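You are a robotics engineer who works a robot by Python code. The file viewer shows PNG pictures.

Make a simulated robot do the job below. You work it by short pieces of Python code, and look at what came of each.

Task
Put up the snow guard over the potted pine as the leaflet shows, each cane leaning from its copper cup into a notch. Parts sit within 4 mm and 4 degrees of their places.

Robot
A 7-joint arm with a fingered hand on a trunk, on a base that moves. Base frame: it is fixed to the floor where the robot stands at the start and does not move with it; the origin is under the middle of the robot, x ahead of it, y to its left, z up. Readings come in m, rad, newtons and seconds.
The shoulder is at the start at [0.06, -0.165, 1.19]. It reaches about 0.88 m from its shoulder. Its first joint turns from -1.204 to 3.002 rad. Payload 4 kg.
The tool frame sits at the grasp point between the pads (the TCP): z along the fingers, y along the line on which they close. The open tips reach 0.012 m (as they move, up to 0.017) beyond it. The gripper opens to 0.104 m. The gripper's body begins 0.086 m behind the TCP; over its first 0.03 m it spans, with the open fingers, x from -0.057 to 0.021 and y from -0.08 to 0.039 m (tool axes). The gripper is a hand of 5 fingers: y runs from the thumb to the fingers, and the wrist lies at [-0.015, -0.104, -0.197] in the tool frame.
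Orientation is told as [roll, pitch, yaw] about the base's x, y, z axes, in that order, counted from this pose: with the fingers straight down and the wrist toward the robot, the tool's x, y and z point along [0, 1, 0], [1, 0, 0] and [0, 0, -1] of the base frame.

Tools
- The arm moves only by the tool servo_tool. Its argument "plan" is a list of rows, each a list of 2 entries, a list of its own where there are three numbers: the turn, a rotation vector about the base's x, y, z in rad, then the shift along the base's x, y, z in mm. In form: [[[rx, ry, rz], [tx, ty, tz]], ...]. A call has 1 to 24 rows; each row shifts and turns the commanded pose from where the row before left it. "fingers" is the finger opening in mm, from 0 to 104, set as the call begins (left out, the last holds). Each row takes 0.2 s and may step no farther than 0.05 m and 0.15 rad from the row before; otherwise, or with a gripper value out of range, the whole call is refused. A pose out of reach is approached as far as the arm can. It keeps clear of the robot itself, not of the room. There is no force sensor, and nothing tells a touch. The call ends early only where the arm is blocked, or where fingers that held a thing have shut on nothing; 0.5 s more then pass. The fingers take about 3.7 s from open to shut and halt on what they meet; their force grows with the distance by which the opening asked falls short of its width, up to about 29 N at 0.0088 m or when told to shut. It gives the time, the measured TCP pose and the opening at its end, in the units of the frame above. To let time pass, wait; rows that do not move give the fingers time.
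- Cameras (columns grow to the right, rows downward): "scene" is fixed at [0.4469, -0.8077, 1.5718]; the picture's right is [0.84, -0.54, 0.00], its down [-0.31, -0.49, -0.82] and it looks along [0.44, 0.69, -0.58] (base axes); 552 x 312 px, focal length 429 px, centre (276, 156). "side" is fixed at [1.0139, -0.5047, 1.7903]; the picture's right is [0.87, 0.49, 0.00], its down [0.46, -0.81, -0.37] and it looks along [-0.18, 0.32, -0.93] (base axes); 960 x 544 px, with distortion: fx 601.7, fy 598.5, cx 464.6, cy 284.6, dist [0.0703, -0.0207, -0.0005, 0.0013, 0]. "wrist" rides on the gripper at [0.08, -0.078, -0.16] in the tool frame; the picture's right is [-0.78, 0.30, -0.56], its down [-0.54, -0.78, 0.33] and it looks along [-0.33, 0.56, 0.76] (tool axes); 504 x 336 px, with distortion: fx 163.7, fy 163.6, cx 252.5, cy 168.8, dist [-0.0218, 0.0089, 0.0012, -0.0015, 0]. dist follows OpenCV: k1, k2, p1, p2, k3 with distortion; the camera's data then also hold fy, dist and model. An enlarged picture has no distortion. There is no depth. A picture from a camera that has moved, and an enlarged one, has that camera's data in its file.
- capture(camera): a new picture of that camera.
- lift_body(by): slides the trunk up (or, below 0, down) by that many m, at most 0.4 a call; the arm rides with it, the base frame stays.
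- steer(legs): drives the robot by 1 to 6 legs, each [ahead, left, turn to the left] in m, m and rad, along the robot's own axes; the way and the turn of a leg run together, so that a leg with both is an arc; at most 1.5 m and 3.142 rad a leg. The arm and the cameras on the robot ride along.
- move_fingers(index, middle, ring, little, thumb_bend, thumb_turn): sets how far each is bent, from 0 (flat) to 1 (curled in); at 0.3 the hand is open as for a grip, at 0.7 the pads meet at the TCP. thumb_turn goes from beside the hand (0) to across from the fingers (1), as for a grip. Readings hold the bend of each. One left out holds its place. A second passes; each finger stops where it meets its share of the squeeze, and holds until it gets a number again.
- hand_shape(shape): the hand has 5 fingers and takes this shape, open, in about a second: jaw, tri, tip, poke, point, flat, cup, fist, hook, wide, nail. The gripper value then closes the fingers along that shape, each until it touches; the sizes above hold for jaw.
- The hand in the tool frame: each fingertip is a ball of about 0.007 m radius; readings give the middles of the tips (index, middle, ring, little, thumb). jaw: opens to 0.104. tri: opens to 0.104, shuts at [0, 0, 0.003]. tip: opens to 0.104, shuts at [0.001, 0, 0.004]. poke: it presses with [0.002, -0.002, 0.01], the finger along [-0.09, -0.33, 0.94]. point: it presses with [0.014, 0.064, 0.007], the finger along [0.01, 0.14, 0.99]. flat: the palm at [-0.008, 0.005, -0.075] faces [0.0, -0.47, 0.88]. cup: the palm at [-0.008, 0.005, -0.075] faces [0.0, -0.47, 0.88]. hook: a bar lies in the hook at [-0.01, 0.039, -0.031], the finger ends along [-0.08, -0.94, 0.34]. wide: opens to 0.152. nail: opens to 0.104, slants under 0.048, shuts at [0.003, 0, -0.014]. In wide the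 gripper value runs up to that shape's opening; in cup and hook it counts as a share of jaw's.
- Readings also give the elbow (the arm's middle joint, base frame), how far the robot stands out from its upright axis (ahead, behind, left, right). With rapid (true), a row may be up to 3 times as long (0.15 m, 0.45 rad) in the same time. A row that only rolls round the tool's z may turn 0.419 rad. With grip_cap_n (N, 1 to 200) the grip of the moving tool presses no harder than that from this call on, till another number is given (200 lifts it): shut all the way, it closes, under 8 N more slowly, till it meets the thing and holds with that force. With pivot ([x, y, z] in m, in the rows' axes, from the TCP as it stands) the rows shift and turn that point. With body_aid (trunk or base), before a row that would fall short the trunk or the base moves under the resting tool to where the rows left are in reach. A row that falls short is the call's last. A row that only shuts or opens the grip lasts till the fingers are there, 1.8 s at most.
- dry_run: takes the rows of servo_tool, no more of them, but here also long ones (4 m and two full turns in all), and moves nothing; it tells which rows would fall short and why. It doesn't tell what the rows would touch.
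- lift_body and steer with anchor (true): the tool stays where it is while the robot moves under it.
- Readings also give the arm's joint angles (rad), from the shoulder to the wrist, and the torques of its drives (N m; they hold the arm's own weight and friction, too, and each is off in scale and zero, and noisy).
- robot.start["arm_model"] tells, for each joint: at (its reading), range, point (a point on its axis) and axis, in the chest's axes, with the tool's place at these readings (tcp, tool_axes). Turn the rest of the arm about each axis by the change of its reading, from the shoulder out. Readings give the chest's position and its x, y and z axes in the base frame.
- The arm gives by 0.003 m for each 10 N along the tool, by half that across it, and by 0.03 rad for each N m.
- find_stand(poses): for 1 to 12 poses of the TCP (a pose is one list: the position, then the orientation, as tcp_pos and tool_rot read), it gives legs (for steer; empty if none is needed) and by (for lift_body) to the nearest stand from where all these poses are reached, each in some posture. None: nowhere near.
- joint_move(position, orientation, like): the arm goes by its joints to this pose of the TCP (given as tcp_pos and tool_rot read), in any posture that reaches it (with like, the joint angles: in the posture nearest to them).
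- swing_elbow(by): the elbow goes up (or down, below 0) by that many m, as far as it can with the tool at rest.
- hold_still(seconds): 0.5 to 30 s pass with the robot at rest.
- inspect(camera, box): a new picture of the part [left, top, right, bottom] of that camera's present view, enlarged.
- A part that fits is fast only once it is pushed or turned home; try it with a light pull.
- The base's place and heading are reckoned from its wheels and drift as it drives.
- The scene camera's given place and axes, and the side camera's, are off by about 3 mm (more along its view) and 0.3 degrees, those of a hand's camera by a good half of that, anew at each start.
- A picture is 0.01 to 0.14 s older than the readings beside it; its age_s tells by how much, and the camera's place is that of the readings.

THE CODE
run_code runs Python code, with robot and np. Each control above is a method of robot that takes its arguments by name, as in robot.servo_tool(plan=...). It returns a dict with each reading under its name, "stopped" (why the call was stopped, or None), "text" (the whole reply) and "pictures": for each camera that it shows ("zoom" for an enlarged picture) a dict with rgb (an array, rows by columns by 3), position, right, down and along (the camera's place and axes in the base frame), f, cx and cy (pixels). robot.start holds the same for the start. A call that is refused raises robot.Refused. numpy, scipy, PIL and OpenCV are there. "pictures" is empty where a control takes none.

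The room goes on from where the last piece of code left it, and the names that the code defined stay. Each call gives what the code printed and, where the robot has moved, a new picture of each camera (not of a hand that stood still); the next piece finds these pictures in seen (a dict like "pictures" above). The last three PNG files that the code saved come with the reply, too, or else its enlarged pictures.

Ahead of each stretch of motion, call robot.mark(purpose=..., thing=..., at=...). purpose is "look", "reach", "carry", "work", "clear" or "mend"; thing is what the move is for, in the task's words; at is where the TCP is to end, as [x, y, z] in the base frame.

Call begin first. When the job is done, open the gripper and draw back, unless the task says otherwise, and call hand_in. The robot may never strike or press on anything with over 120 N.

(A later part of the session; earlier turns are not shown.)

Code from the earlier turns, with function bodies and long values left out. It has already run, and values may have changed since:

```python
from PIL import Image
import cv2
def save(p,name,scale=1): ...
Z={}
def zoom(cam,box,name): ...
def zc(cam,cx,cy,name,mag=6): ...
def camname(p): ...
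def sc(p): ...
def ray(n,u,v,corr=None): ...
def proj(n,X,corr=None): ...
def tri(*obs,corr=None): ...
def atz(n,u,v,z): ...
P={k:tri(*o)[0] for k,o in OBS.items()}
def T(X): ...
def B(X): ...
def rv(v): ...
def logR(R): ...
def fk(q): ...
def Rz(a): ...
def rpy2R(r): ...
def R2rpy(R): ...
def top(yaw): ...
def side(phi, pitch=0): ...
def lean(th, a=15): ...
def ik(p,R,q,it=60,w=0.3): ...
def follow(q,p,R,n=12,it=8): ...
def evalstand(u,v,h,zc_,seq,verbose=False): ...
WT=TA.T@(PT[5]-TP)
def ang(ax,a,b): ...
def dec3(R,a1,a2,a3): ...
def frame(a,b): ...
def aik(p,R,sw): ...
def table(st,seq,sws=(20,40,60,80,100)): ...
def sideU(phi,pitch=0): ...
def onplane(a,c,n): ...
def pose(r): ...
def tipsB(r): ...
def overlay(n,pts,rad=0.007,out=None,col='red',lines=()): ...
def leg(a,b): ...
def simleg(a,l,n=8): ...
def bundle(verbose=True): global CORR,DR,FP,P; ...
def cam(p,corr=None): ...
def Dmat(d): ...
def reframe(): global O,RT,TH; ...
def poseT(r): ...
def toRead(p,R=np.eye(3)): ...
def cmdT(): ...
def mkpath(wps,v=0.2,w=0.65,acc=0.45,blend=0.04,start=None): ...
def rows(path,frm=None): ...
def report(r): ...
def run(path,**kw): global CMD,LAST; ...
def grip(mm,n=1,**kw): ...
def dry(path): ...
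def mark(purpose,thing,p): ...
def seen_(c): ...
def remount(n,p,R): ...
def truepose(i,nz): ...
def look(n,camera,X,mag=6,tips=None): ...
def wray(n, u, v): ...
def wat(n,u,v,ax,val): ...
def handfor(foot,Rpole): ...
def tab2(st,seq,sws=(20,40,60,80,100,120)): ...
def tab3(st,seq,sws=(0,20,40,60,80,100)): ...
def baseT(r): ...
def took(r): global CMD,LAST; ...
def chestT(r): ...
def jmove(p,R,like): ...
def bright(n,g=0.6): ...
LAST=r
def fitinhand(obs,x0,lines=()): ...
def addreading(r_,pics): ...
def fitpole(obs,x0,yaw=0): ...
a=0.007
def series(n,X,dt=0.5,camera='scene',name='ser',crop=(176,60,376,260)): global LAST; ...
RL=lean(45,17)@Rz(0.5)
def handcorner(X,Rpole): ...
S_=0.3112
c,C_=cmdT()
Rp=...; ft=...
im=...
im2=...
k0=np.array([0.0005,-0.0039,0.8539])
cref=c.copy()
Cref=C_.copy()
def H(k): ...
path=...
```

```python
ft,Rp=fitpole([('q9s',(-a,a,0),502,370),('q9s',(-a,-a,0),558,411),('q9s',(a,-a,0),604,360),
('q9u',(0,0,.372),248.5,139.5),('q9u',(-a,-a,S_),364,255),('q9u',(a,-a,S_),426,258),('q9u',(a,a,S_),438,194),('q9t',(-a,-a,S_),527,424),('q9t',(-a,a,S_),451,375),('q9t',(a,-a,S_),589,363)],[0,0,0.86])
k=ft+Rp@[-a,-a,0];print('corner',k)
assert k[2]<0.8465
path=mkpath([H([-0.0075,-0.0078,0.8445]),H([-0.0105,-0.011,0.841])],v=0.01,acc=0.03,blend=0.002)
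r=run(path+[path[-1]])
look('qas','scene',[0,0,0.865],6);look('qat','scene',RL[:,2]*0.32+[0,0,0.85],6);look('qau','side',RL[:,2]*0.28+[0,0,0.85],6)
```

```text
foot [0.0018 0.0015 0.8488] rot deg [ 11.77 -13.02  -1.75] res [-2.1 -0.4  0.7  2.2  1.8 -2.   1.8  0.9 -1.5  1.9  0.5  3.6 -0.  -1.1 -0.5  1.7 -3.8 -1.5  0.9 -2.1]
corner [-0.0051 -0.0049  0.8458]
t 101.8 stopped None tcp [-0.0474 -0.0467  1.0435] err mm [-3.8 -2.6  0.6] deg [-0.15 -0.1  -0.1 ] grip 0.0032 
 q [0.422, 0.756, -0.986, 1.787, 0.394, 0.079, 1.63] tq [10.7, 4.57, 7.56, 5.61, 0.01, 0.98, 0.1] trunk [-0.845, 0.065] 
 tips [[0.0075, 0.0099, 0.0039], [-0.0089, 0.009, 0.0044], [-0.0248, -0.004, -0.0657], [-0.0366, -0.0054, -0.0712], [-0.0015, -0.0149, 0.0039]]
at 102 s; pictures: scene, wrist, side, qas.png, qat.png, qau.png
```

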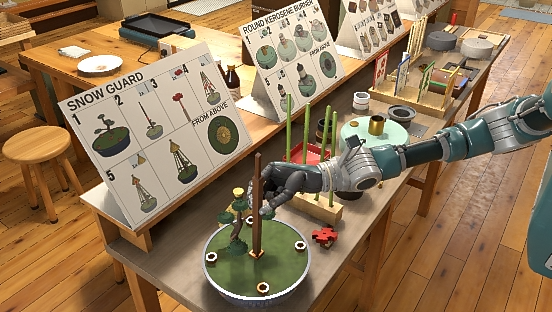

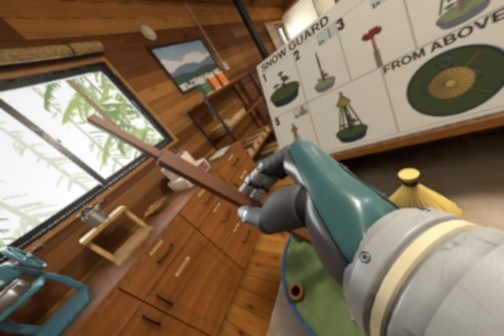

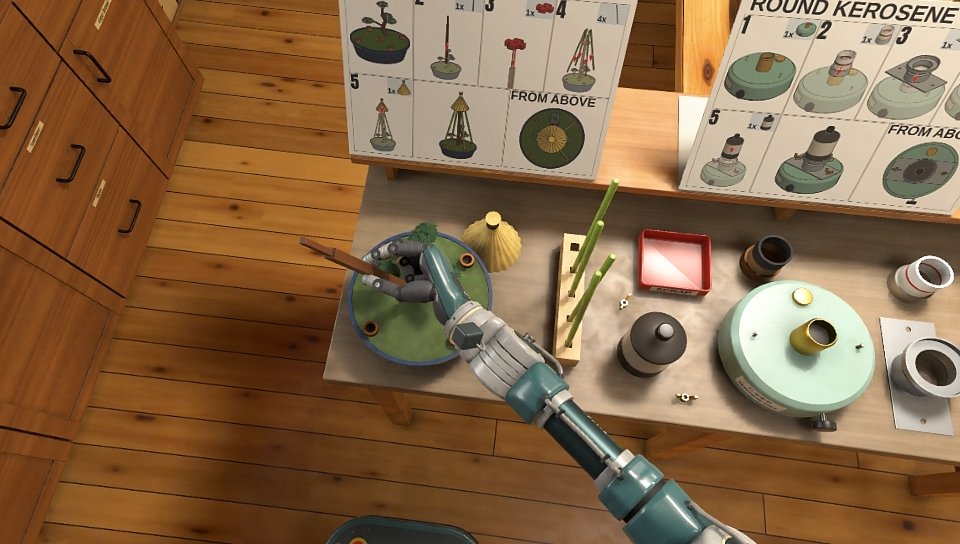

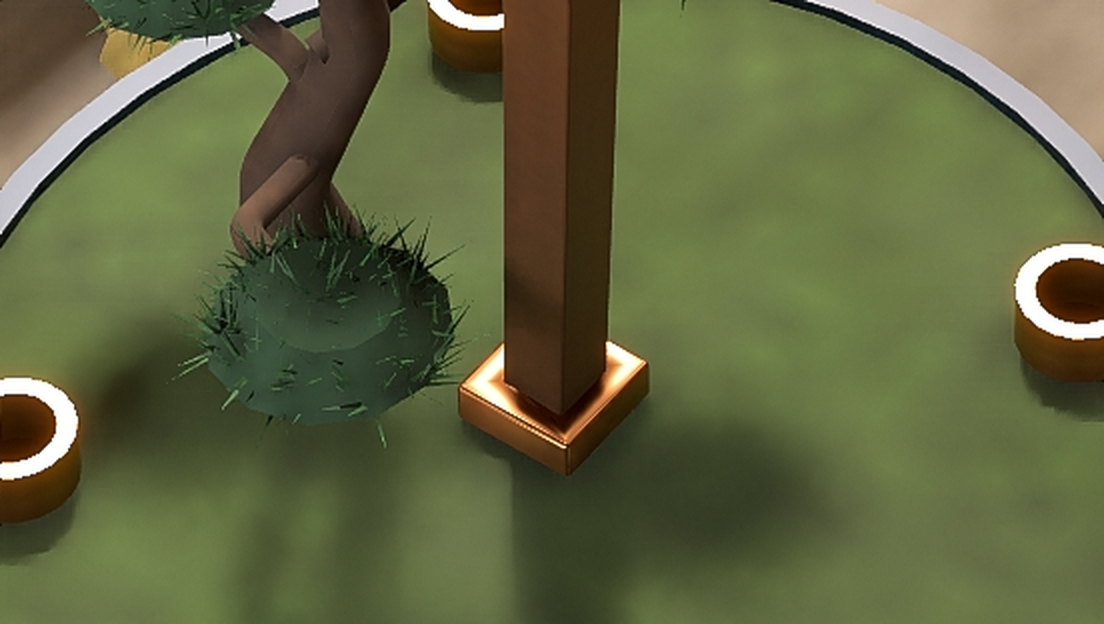

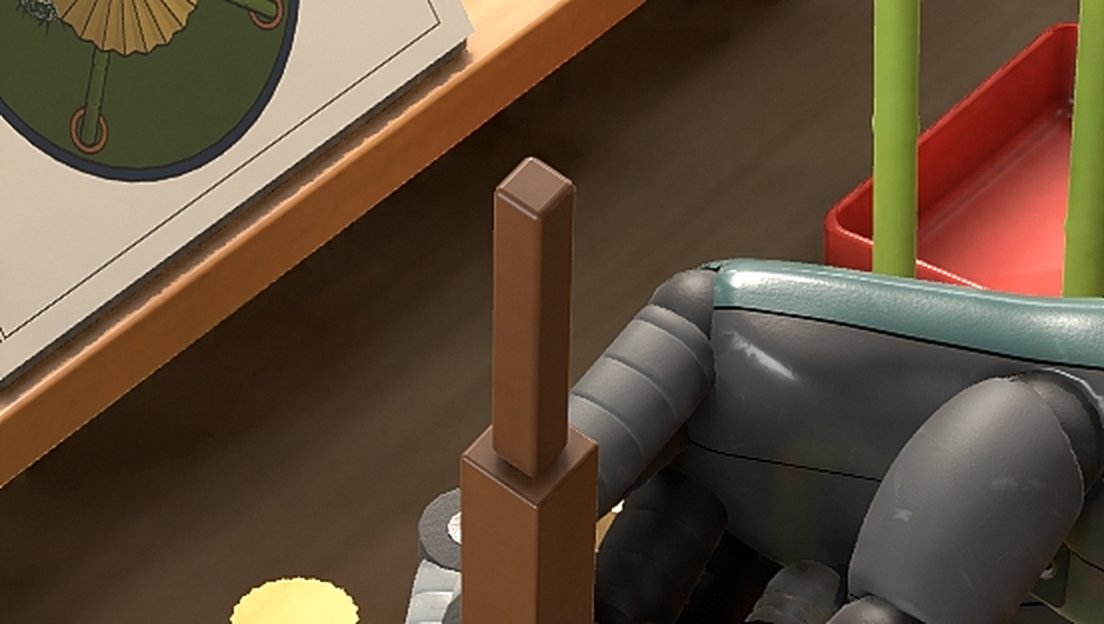

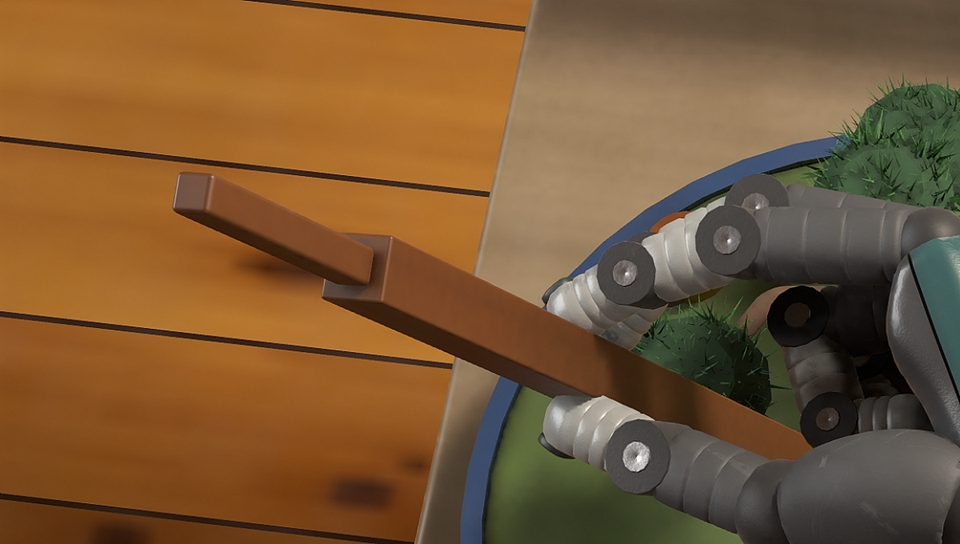

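```python
ft,Rp=fitpole([('qas',(-a,a,0.001),505,382),('qas',(-a,-a,0.004),561,416),('qas',(a,-a,0.001),606,370),
('qau',(0,0,.372),193,191.5),('qau',(-a,-a,S_),321,299),('qau',(a,-a,S_),382,302),('qau',(a,a,S_),392,235),('qat',(-a,-a,S_),537,508),('qat',(-a,a,S_),460,457),('qat',(a,-a,S_),600,446)],[0,0,0.86])
k=ft+Rp@[-a,-a,0];print('corner',k)
assert k[2]<0.845
c,C_=cmdT();fh=C_.T@(ft-c);Rh=C_.T@Rp
mark('work','pole',handfor([0,0,0.813],np.eye(3))[0])
dr=logR(Rp@Rz(0.5).T)
wps=[handcorner(k+f*(np.array([-0.007,-0.007,k[2]])-k)-[0,0,0.001*f+0.004*f**3],rv(dr*(1-f))@Rz(0.5)) for f in np.linspace(0,1,13)[1:]]
r=run(mkpath(wps,v=0.03,w=0.15,acc=0.04,blend=0.002))
look('qbs','scene',[0,0,0.865],6);look('qbt','scene',[0,0,1.17],5);look('qbu','side',[0,0,1.05],4)
```

```text
foot [0.001  0.0004 0.8467] rot deg [ 13.07 -14.5   -1.45] res [-2.5 -1.1  0.7  2.6  2.4 -1.3  1.3  2.8 -1.5  1.   0.4  2.1  0.8  0.1 -0.4  2.2 -3.8 -1.   0.  -3.6]
corner [-0.0058 -0.0061  0.8434]
t 105.4 stopped None tcp [ 0.0042 -0.0004  1.0441] err mm [-2.5 -2.6 -0.2] deg [-0.13 -0.1  -0.07] grip 0.0032 
 q [0.689, 0.822, -1.279, 1.541, 0.518, 0.4, 2.025] tq [12.79, 5.09, 8.93, 4.26, 0.13, 0.91, 0.03] trunk [-0.845, 0.065] 
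 tips [[0.0075, 0.0099, 0.0039], [-0.0089, 0.009, 0.0044], [-0.0248, -0.004, -0.0657], [-0.0366, -0.0054, -0.0712], [-0.0015, -0.0149, 0.0039]]
at 105 s; pictures: scene, wrist, side, qbs.png, qbt.png, qbu.png
```

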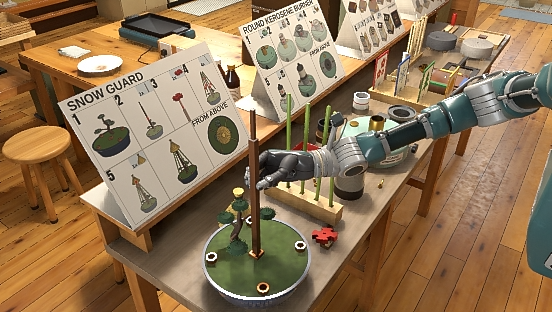

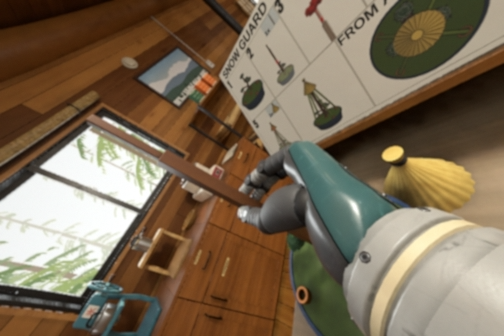

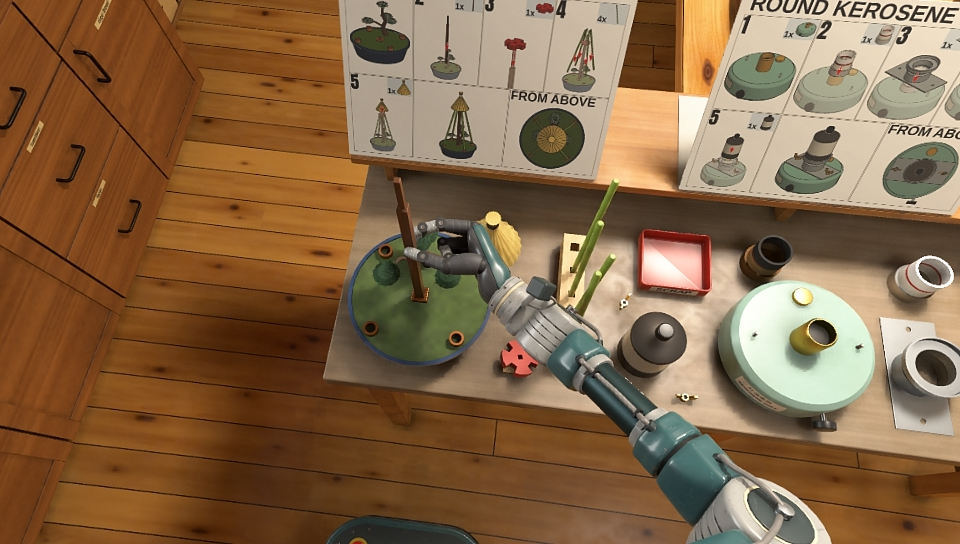

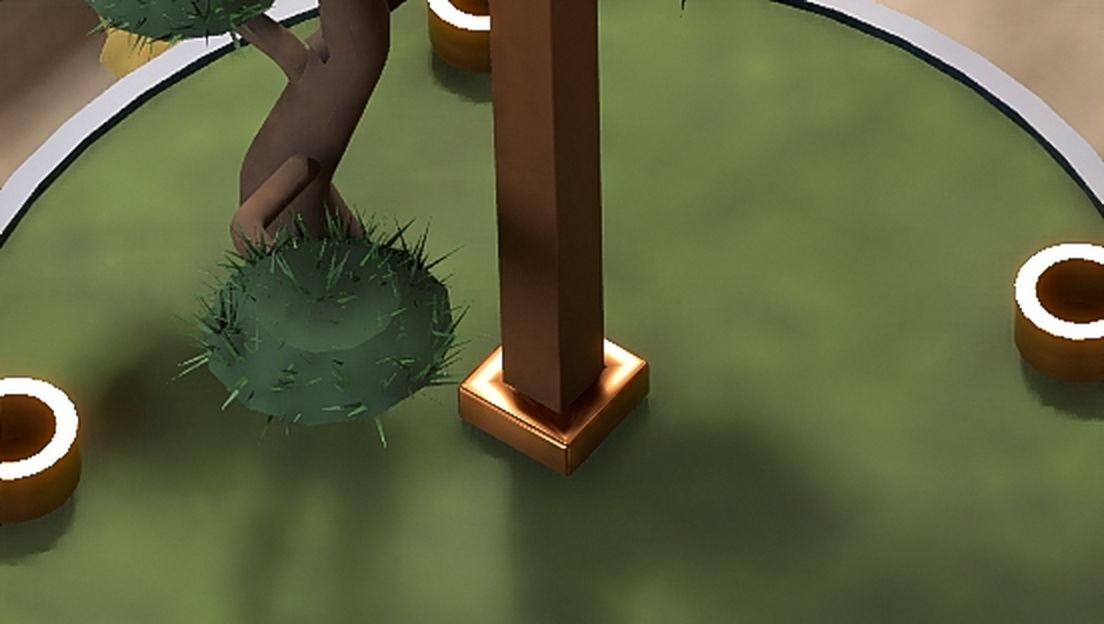

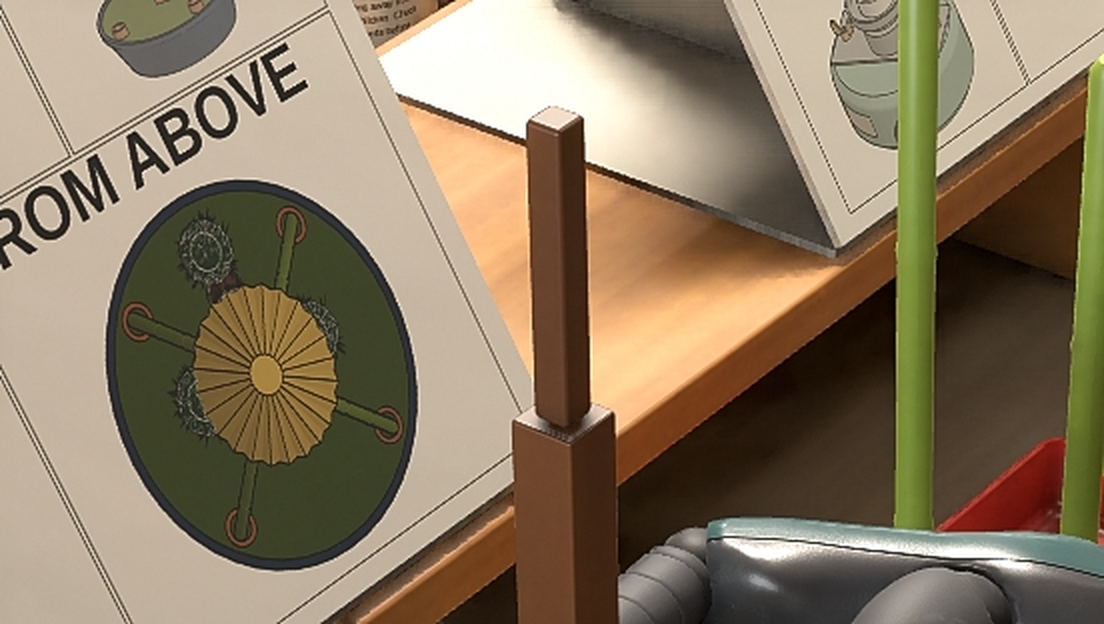

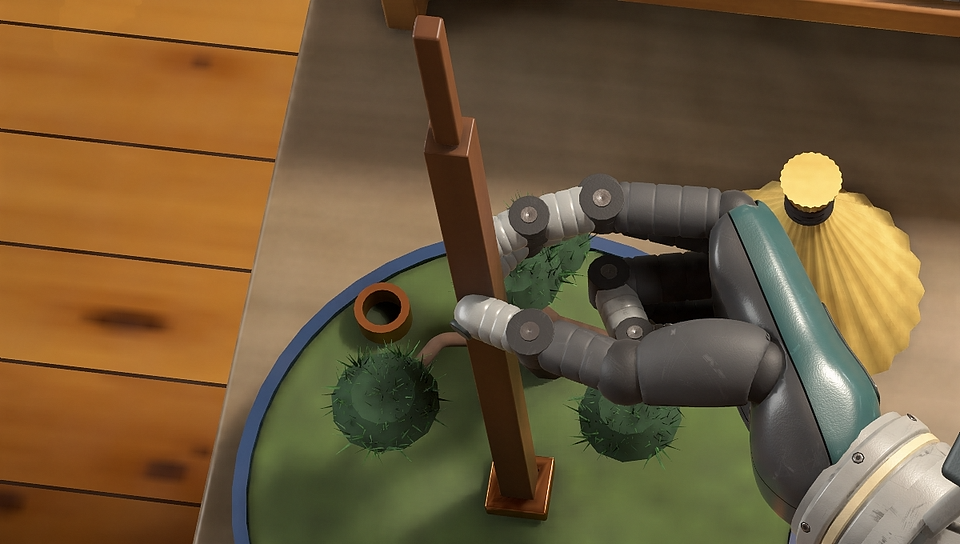

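```python
tp_=T(tri(('qbt',555,118),('qbu',428,28))[0]);print(tp_)
c,C_=cmdT()
r=run(mkpath([(c+[-tp_[0]*0.55,-tp_[1]*0.55,-0.029],C_)],v=0.025,acc=0.05))
look('qcs','scene',[0,0,0.96],3);look('qct','scene',[0,0,1.17],5);look('qcu','side',[0,0,1.05],4)
```

```text
[-0.     -0.0022  1.2103]
t 107.5 stopped None tcp [0.004 0.    1.016] err mm [-2.8 -3.4  0.7] deg [-0.13 -0.1  -0.07] grip 0.003 
 q [0.67, 0.777, -1.297, 1.449, 0.503, 0.463, 2.016] tq [12.72, 4.82, 8.57, 3.61, 0.18, 0.98, 0.0] trunk [-0.845, 0.065] 
 tips [[0.0075, 0.0099, 0.0039], [-0.0081, 0.0093, 0.0042], [-0.0248, -0.004, -0.0657], [-0.0366, -0.0054, -0.0712], [-0.0015, -0.0149, 0.0039]]
at 108 s; pictures: scene, wrist, side, qcs.png, qct.png, qcu.png
```

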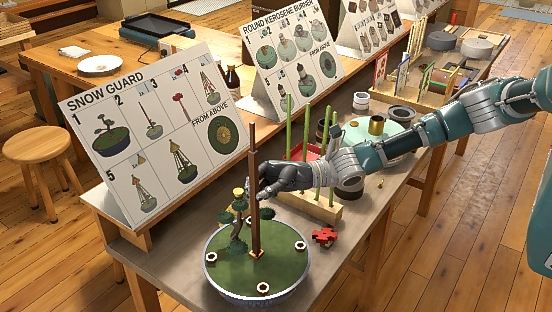

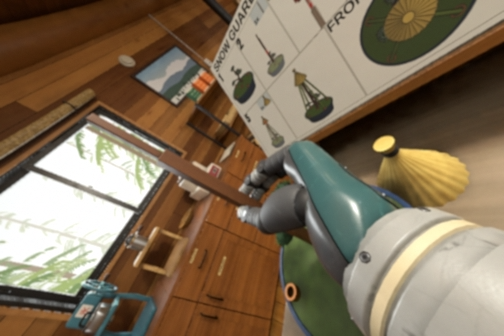

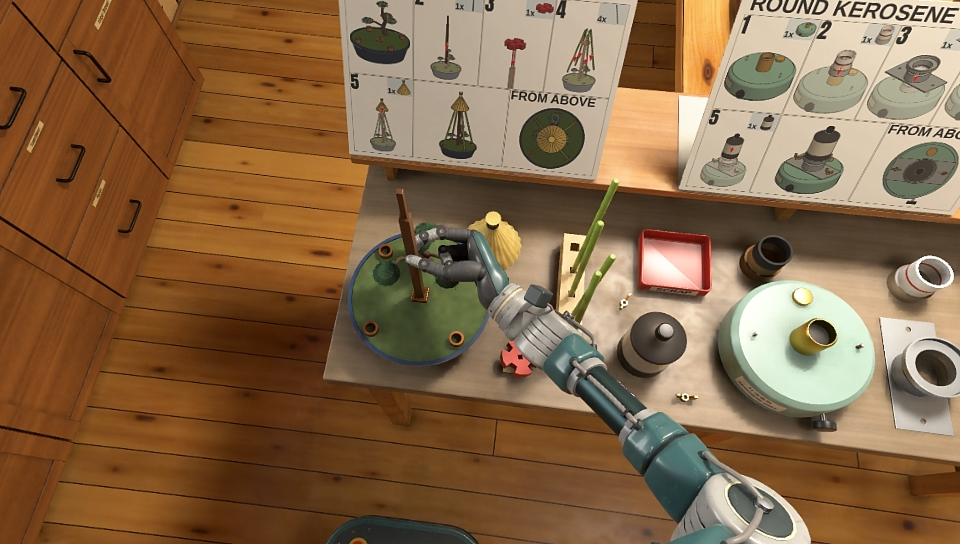

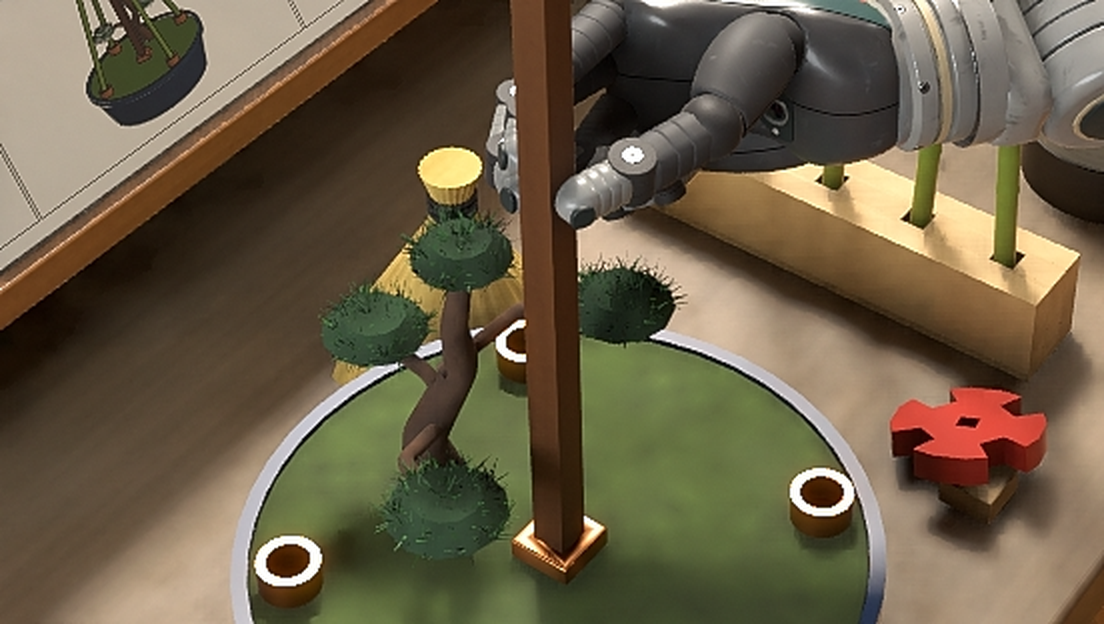

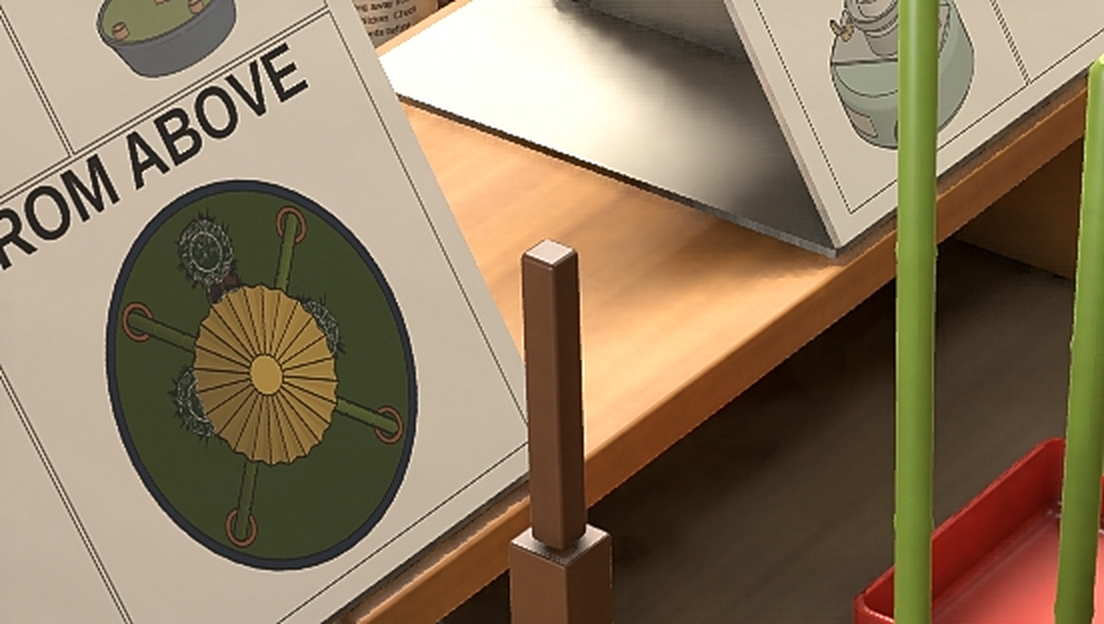

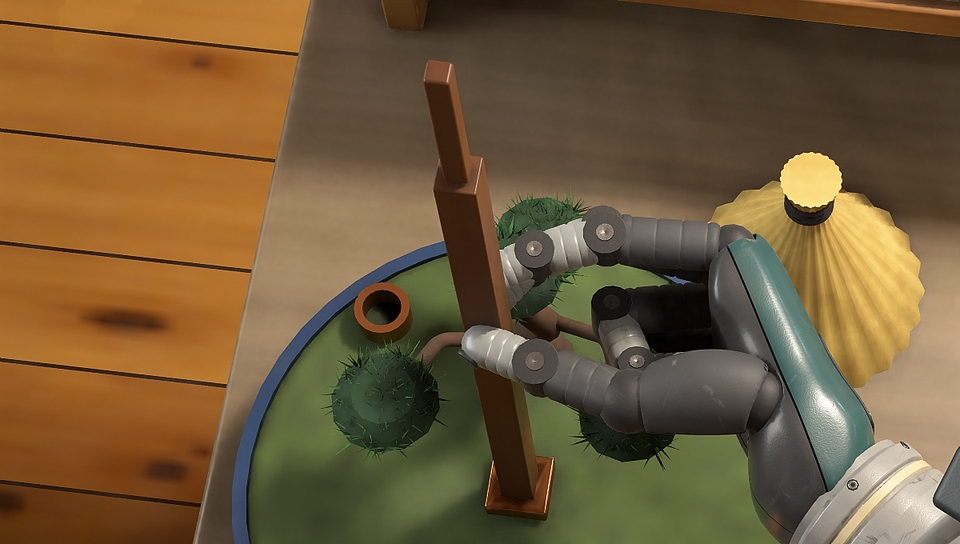

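```python
print(T(tri(('qct',550,251),('qcu',438,71))[0]))
for i in range(2):
    c,C_=cmdT();r=run(mkpath([(c+[0,0,-0.007],C_)],v=0.02,acc=0.06))
    if r['joint torques'][5]<0.6: break
look('qds','scene',[0,0,0.96],3);look('qdt','scene',[0,0,1.15],5);look('qdu','side',[0,0,1.05],4)
```

```text
[-0.0003 -0.      1.183 ]
t 108.6 stopped None tcp [0.0029 0.0032 1.0125] err mm [-3.9 -0.1  4.2] deg [0.28 0.31 0.14] grip 0.003 
 q [0.668, 0.764, -1.3, 1.424, 0.499, 0.482, 2.018] tq [10.42, 5.51, 4.06, 1.34, -0.33, -0.15, -0.2] trunk [-0.845, 0.065] 
 tips [[0.0075, 0.0099, 0.0039], [-0.0081, 0.0093, 0.0042], [-0.0248, -0.004, -0.0657], [-0.0366, -0.0054, -0.0712], [0.0011, -0.0152, 0.0041]]
at 109 s; pictures: scene, wrist, side, qds.png, qdt.png, qdu.png
```

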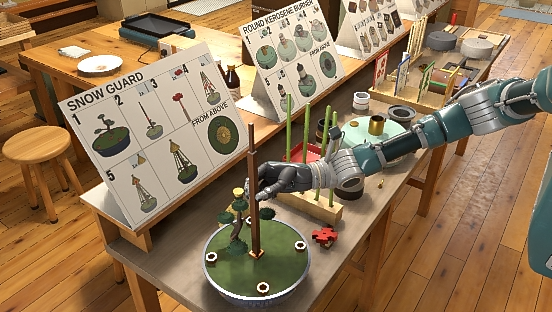

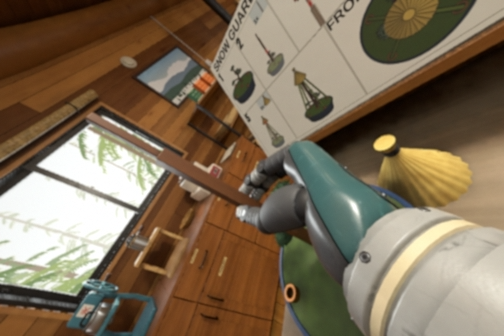

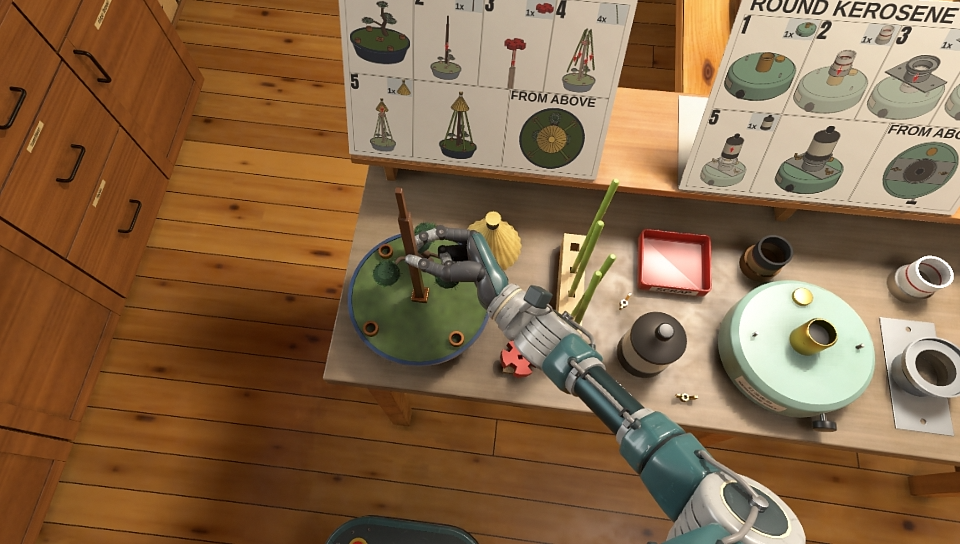

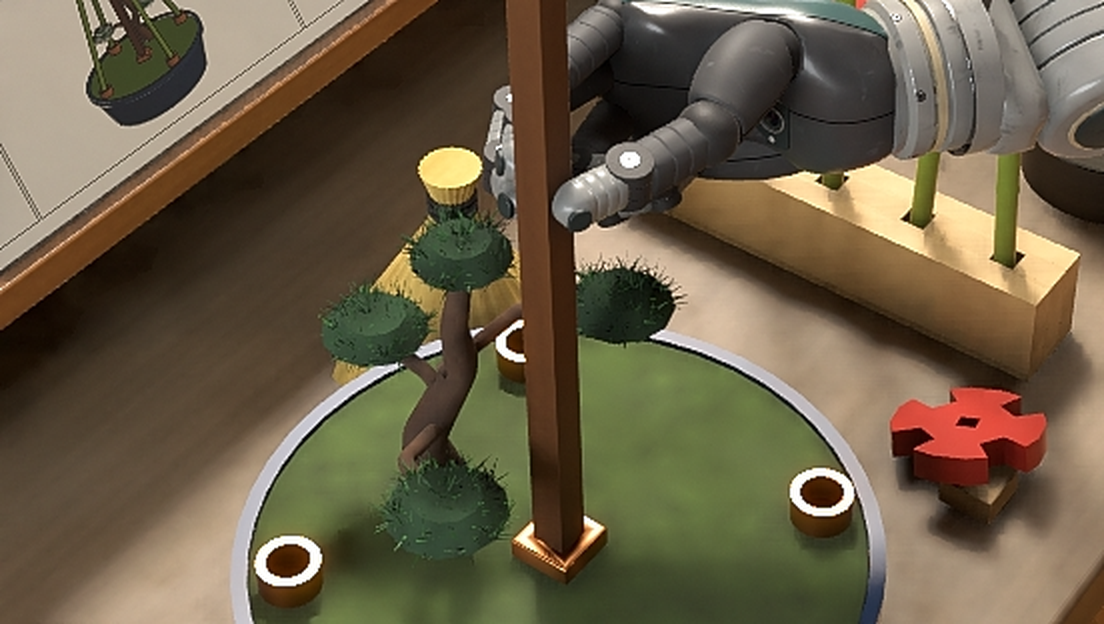

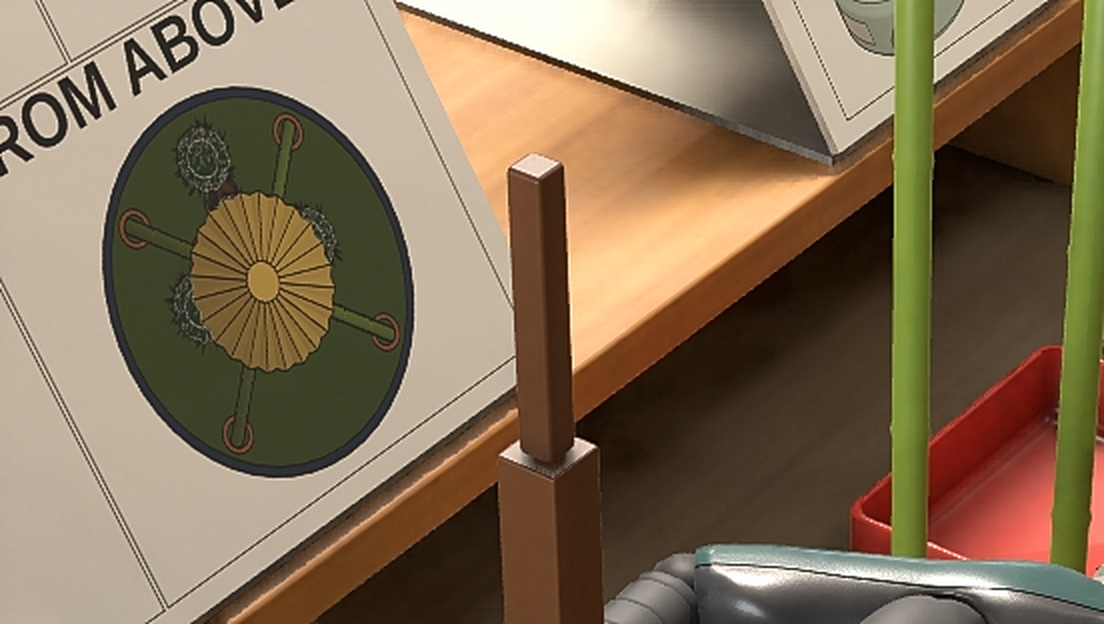

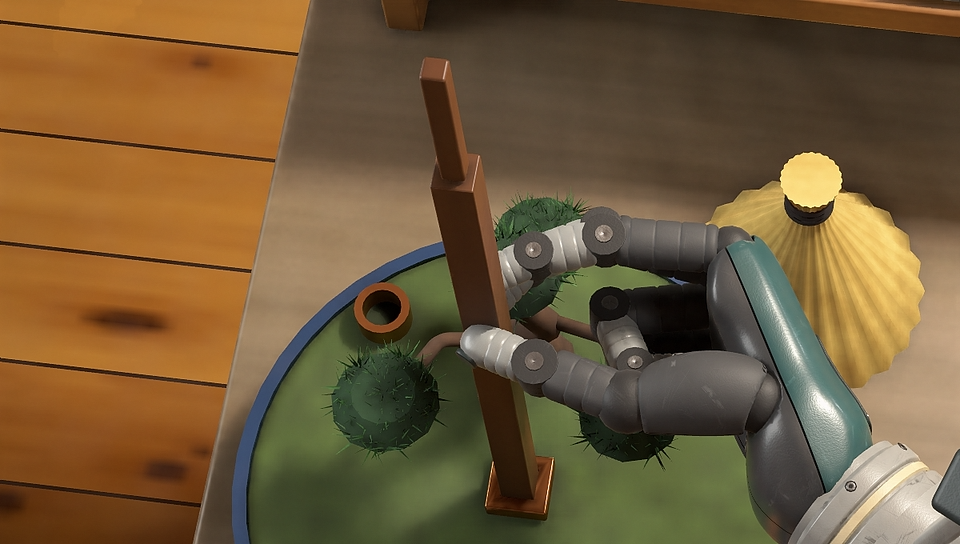

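```python
print(T(tri(('qdt',536,166),('qdu',434.5,69))[0]))
# rectify the leaflet
BL=T(tri(('dfull',352,151),('sfull',270,459))[0]);BR=T(tri(('top1',435,330),('sfull',507,285))[0]);print(BL,BR)
c1=T(tri(('top1',166,88),('qdt',263,282))[0]);print('cap centre on leaflet',c1)
zc('side',580,55,'L4',6);zc('scene',205,85,'L4s',6)
```

```text
[-0.0018  0.0014  1.1815]
[-0.1477  0.2136  0.9168] [0.2708 0.2147 0.9141]
cap centre on leaflet [0.1853 0.2452 0.9713]
at 109 s; pictures: L4.png, L4s.png
```

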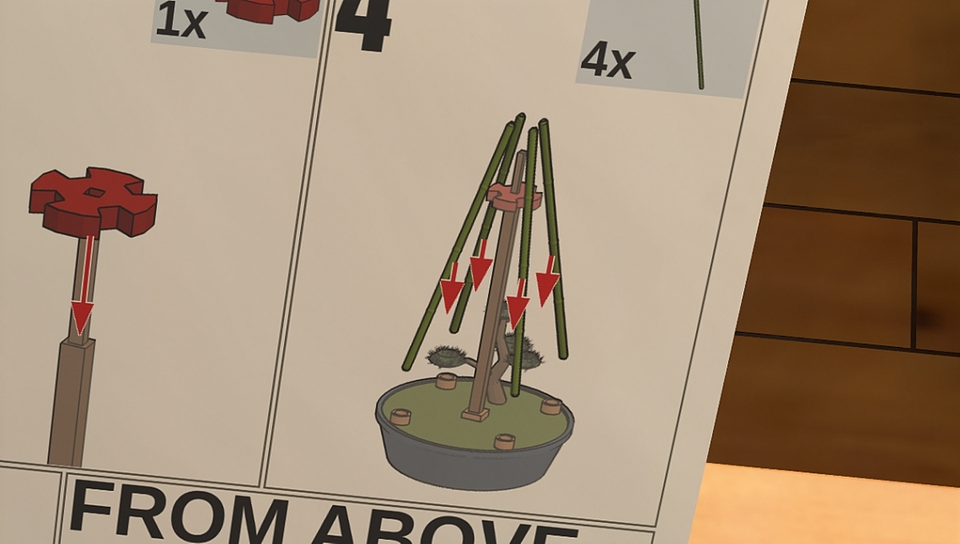

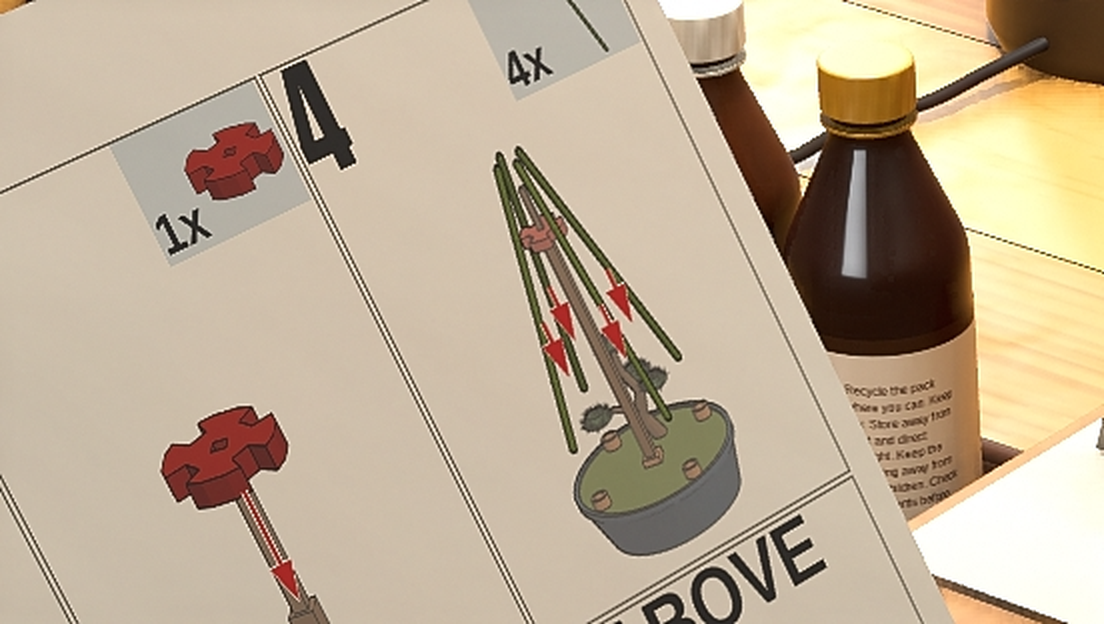

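```python
pts=np.array([BL,BR,c1]+[T(tri(*o)[0]) for o in [[('L4',655,527),('L4s',850,471)],[('L4',575,83),('L4s',518,101)],[('L4',95,192),('L4s',222,446)],[('L4',151,43),('L4s',171,266)],[('L4',316,58),('L4s',311,205)]]])
lc=pts[2:].mean(0);ln=np.linalg.svd(pts[2:]-lc)[2][2];print(ln,(pts-lc)@ln)
ex=np.array([1,0,0.]);ex-=ln*(ex@ln);ex/=np.linalg.norm(ex);ey=np.cross(ln,ex);ey*=np.sign(ey[2])
def rect(n,box,s=10000):
    X,Y=np.meshgrid(np.arange(box[0],box[2],1/s),np.arange(box[3],box[1],-1/s));uv=proj(n,B(lc+X[...,None]*ex+Y[...,None]*ey))/sc(Z[n])
    return cv2.remap(np.asarray(Z[n]['rgb']).astype(np.uint8),uv[...,0].astype(np.float32)-.5,uv[...,1].astype(np.float32)-.5,cv2.INTER_CUBIC)
def lxy(n,u,v): q=onplane((n,u,v),lc,ln)-lc;return np.array([q@ex,q@ey])
m=lxy('L4',490,300);print(m)
Image.fromarray(rect('L4',[m[0]-.035,m[1]-.052,m[0]+.035,m[1]+.052])).save('tmp.png')
```

```text
[ 0.0027  0.8666 -0.4991] [-0.0009  0.0025  0.0001 -0.0001 -0.0005 -0.0004 -0.0003  0.0012]
[0.0335 0.0012]
at 109 s; pictures: tmp.png
```

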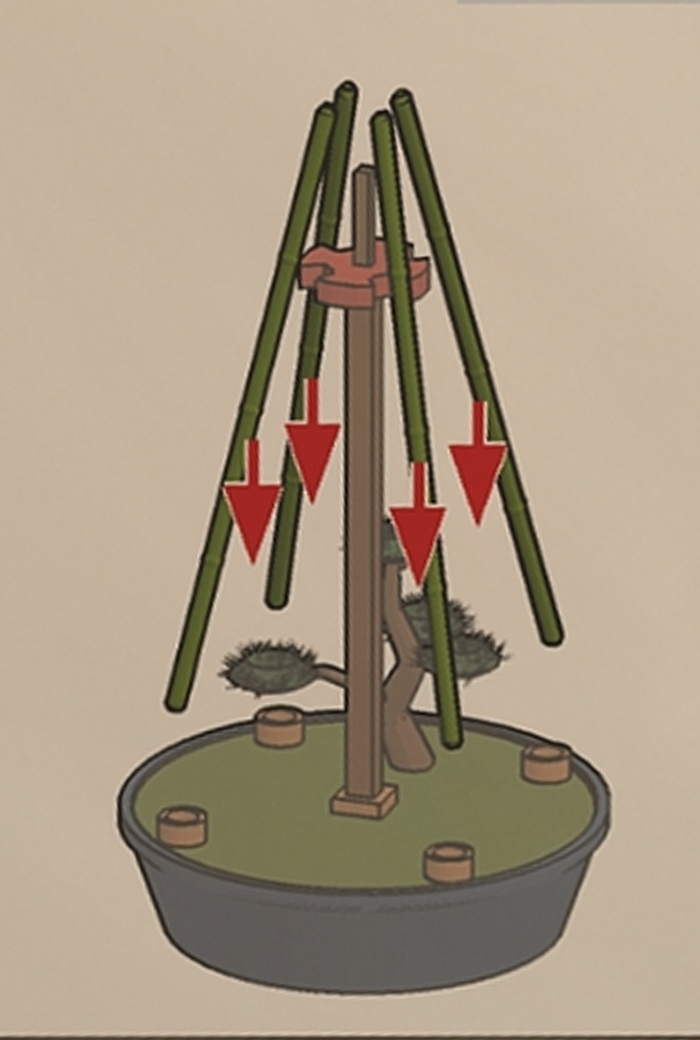

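```python
def caps2sph(cs,step=0.006):
    Pn=[];Rn=[];Nn=[]
    for nm,a_,b_,r_ in cs:
        a_=np.array(a_,float);b_=np.array(b_,float);n=max(2,int(np.linalg.norm(b_-a_)/step)+1)
        for s in np.linspace(0,1,n): Pn.append(a_+(b_-a_)*s);Rn.append(r_);Nn.append(nm)
    return np.array(Pn),np.array(Rn),Nn
def handmodel(w):
    f=(w-6)/96;L=lambda a_,b_:a_+(b_-a_)*f;w=w/1000;cs=[]
    t=[(0,-0.035,-0.092),(0,L(-0.03,-0.047),-0.047),(0,L(-0.02,-0.053),-0.017),(0,-w/2-0.008,0.003)]
    cs+=[('thumb',t[0],t[1],0.014),('thumb',t[1],t[2],0.0105),('thumb',t[2],t[3],0.0085)]
    for x,e in ((0.0095,0),(-0.009,0.004)):
        t=[(x,0.018,-0.083),(x,L(0.027,0.045)+e,-0.036),(x,L(0.021,0.054)+e,-0.013),(x,w/2+0.007,0.004)]
        cs+=[('finger',t[i],t[i+1],(0.009,0.0085,0.0075)[i]) for i in range(3)]
    for x in (-0.027,-0.045): cs+=[('curled',(x,0.016,-0.083),(x,0.017,-0.036),0.009),('curled',(x,0.017,-0.036),(x,-0.005,-0.038),0.009)]
    for x in (0.006,-0.018,-0.042): cs+=[('palm',(x,0.012,-0.088),(x*0.8-0.003,-0.045,-0.115),0.017)]
    cs+=[('wrist',(-0.015,-0.065,-0.145),WT,0.036),('wrist',WT,WT,0.055),('cam',(0,-0.085,-0.17),(0.09,-0.085,-0.17),0.012),('cam',(0.087,-0.087,-0.172),(0.087,-0.087,-0.172),0.027)]
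    return caps2sph(cs)
def dseg(X,a_,b_,r_):
    a_=np.array(a_);b_=np.array(b_);d=b_-a_;s=np.clip((X-a_)@d/max(d@d,1e-12),0,1);return np.linalg.norm(X-a_-s[:,None]*d,axis=1)-r_
def dbox(X,lo,hi): return np.linalg.norm(np.maximum(np.maximum(np.array(lo)-X,X-np.array(hi)),0),axis=1)
def dcyl(X,c,r_,z0,z1): return np.hypot(np.maximum(np.linalg.norm(X[:,:2]-c,axis=1)-r_,0),np.maximum(np.maximum(z0-X[:,2],X[:,2]-z1),0))
CANE={i:(np.array([0.2539,0.129-0.045*i,0.8065]),T(P['cane%d'%i])) for i in (1,2,3,4)}
OB={'table':lambda X:dbox(X,[-0.148,-0.15,0],[3,0.4,0.7815]),'pot':lambda X:dcyl(X,[0,0],0.123,0.78,0.853),'rack':lambda X:dbox(X,[0.234,-0.075,0.78],[0.274,0.155,0.8265]),
'pole':lambda X:np.minimum(dseg(X,[0,0,0.84],[0,0,1.115],0.009),dseg(X,[0,0,1.1],[0,0,1.178],0.005)),
'tree':lambda X:np.min([dcyl(X,[0,0.04],0.025,0.85,0.977),dcyl(X,[0.049,0.006],0.025,0.91,0.935),dcyl(X,[-0.052,0.009],0.026,0.89,0.915),dcyl(X,[0.002,0.087],0.025,0.89,0.915)],0),
'cap':lambda X:np.minimum(dcyl(X,[0.1065,0.1366],0.012,0.78,0.887),dcyl(X,[0.1065,0.1366],0.04,0.78,0.83)),'chimney':lambda X:dcyl(X,[0.382,-0.037],0.05,0.78,0.915),
'shelf':lambda X:dbox(X,[-0.15,0.205,0.89],[3,0.45,0.915]),
'leaflet':lambda X:dbox(np.c_[X[:,0],(X-BL)@ey,(X-BL)@ln],[-0.15,0,-0.002],[0.272,0.30,0.002]),'leaflet2':lambda X:dbox(np.c_[X[:,0],(X-BL)@ey,(X-BL)@ln],[0.40,0,-0.002],[0.83,0.30,0.002])}
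for i in CANE: OB['cane%d'%i]=lambda X,i=i:dseg(X,*CANE[i],0.0055)
def clear(path,w,skip=(),held=None,sws=(30,75),show=0.03):
    best={};cc_,Rc=chestT(LAST)
    for j,(p,R) in enumerate(path):
        Pn,Rn,Nn=handmodel(w[j] if np.ndim(w) else w);X=p+Pn@R.T
        ex_=[]
        for sw in sws:
            S=aik(Rc.T@(p-cc_),Rc.T@R,sw)
            if S: ex_.append(('forearm%d'%sw,p+R@WT,Rc@S[0][2]+cc_,0.052))
        if held is not None: ex_+=[('held',p+R@a_,p+R@b_,r_) for a_,b_,r_ in held]
        if ex_: P2,R2_,N2=caps2sph(ex_,0.008);X=np.vstack([X,P2]);Rn=np.r_[Rn,R2_];Nn=Nn+N2
        for k,f in OB.items():
            if k in skip: continue
            d=f(X)-Rn;i=d.argmin()
            if k not in best or d[i]<best[k][0]: best[k]=(d[i],Nn[i],j)
    print('clear:',', '.join('%s %.0fmm(%s@%d)'%(k,v[0]*1000,v[1],v[2]) for k,v in sorted(best.items(),key=lambda kv:kv[1][0]) if v[0]<show),'| rows',len(path));return min(v[0] for v in best.values())
cp=np.array([T(P['col%d'%i]) for i in range(1,9)]);cc=cp.mean(0);cn=np.linalg.svd(cp-cc)[2][2];cn*=np.sign(cn[2])
ey_=(cp[6]+cp[7]-cp[2]-cp[3]);ex_=(cp[0]+cp[1]-cp[4]-cp[5]);ey_=ey_/np.linalg.norm(ey_)+np.cross(cn,ex_)/np.linalg.norm(ex_);ey_-=cn*(ey_@cn);ey_/=np.linalg.norm(ey_)
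RC0=np.array([np.cross(ey_,cn),ey_,cn]).T;print(cc,RC0);print(((cp-cc)@RC0*1000).round(1))
RG=rv(ey_*np.radians(-12))@RC0@top(90);GC=cc-cn*0.006-RG[:,2]*0.0035;print(RG,GC)
c,C_=cmdT()
wps=[(c+[0.022,-0.003,0.012],Rz(-12)@C_,0.06),([0.085,-0.07,1.03],side(150,20)),(GC-RG[:,2]*0.11+[-0.015,-0.02,0],Rz(8)@RG),(GC-RG[:,2]*0.03,RG,0.08)]
path=mkpath(wps,v=0.18,w=0.6,start=(c+[0,0,0.004],C_));clear(path,np.minimum(30+5.6*np.arange(len(path)),84))
clear([(GC,RG)],82);clear([(GC,RG)],64)
dry(path)
```

```text
[ 0.1785 -0.0755  0.8033] [[ 0.9338 -0.2764  0.2274]
 [ 0.2213  0.9452  0.2402]
 [-0.2813 -0.174   0.9437]]
[[ 28.7  15.8  -0.2]
 [ 28.  -15.7  -0.1]
 [ 15.1 -28.4   0.3]
 [-15.2 -28.4  -0.3]
 [-28.7 -15.5   0.2]
 [-27.9  15.5  -0.2]
 [-15.4  28.3   0.2]
 [ 15.3  28.2   0.1]]
[[-0.9606 -0.2764 -0.0283]
 [-0.2664  0.9452 -0.189 ]
 [ 0.079  -0.174  -0.9816]] [ 0.1772 -0.0763  0.801 ]
clear: pole 3mm(thumb@0), cane4 6mm(palm@28), tree 17mm(curled@0), pot 19mm(finger@25), cane3 23mm(palm@28), rack 28mm(curled@28), table 28mm(finger@28) | rows 29
clear: table -1mm(finger@0), rack 5mm(curled@0), cane4 9mm(palm@0), cane3 26mm(palm@0), pot 27mm(finger@0) | rows 1
clear: table 1mm(finger@0), rack 5mm(curled@0), cane4 9mm(palm@0), cane3 26mm(palm@0) | rows 1
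Traceback (most recent call last):
  File "code76", line 53, in <module>
    dry(path)
    ~~~^^^^^^
  File "code25", line 54, in dry
    def dry(path): print(robot.dry_run(plan=rows(path))['text'].split('fingertips')[0])
                         ~~~~~~~~~~~~~^^^^^^^^^^^^^^^^^
Refused: the rows must be a list of 1 to 24 entries
at 109 s; pictures: none, as the robot has not moved
```

```python
def dry(path):
    k=int(np.ceil(len(path)/23));sub=path[k-1::k]
    if sub[-1] is not path[-1]: sub=sub+[path[-1]]
    t=robot.dry_run(plan=rows(sub))['text'].split('fingertips')[0].strip();print(t);return t.startswith('every')
wps=[(c+[0.022,-0.003,0.012],Rz(-12)@C_,0.06),([0.085,-0.07,1.03],side(150,20)),(GC-RG[:,2]*0.11+[-0.015,-0.02,0],Rz(8)@RG),(GC-RG[:,2]*0.03+[-0.004,0,0],RG,0.08)]
path=mkpath(wps,v=0.2,w=0.7,start=(c+[0,0,0.004],C_));clear(path,np.minimum(34+5.6*np.arange(len(path)),80))
assert dry(path)
mark('clear','pole',wps[0][0])
r=run([(c+[0,0,0.004],C_)]*5,fingers=36)
mark('reach','red notched collar',GC)
r=run(path,fingers=79)
look('c1s','scene',GC+[0,0,0.02],5,r);look('c1d','side',GC+[0,0,0.02],6,r);look('c1w','wrist',GC+[0,0,0.01],3,r)
```

```text
clear: pole 5mm(thumb@0), cane4 10mm(palm@25), tree 17mm(curled@0), pot 19mm(finger@22), cane3 26mm(palm@25), table 29mm(finger@25), rack 30mm(curled@25) | rows 26
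every row is in reach
t 110.0 stopped None tcp [0.0041 0.0009 1.013 ] err mm [-2.6 -2.4  0.7] deg [-0.24 -0.15 -0.07] grip 0.0341 
 q [0.667, 0.771, -1.299, 1.438, 0.501, 0.469, 2.016] tq [13.26, 5.8, 8.02, 3.61, 0.14, 0.9, 0.01] trunk [-0.845, 0.065] 
 tips [[0.0086, 0.0253, 0.0042], [-0.0082, 0.0255, 0.0043], [-0.0242, -0.0077, -0.0579], [-0.0369, -0.0088, -0.0633], [0.0003, -0.0272, 0.0032]]
t 116.1 stopped None tcp [ 0.1713 -0.074   0.8296] err mm [-2.8 -3.4 -0.9] deg [ 0.01 -0.25 -0.18] grip 0.0807 
 q [0.482, 0.859, -1.023, 1.639, 0.717, -0.824, 0.529] tq [11.73, 7.19, 7.31, 3.66, -0.14, 0.54, 0.03] trunk [-0.845, 0.065] 
 tips [[0.0097, 0.0472, 0.0043], [-0.0091, 0.0478, 0.0033], [-0.0242, -0.0064, -0.0561], [-0.036, -0.0081, -0.0624], [0.0007, -0.0478, 0.0026]]
at 116 s; pictures: scene, wrist, side, c1s.png, c1d.png, c1w.png
```

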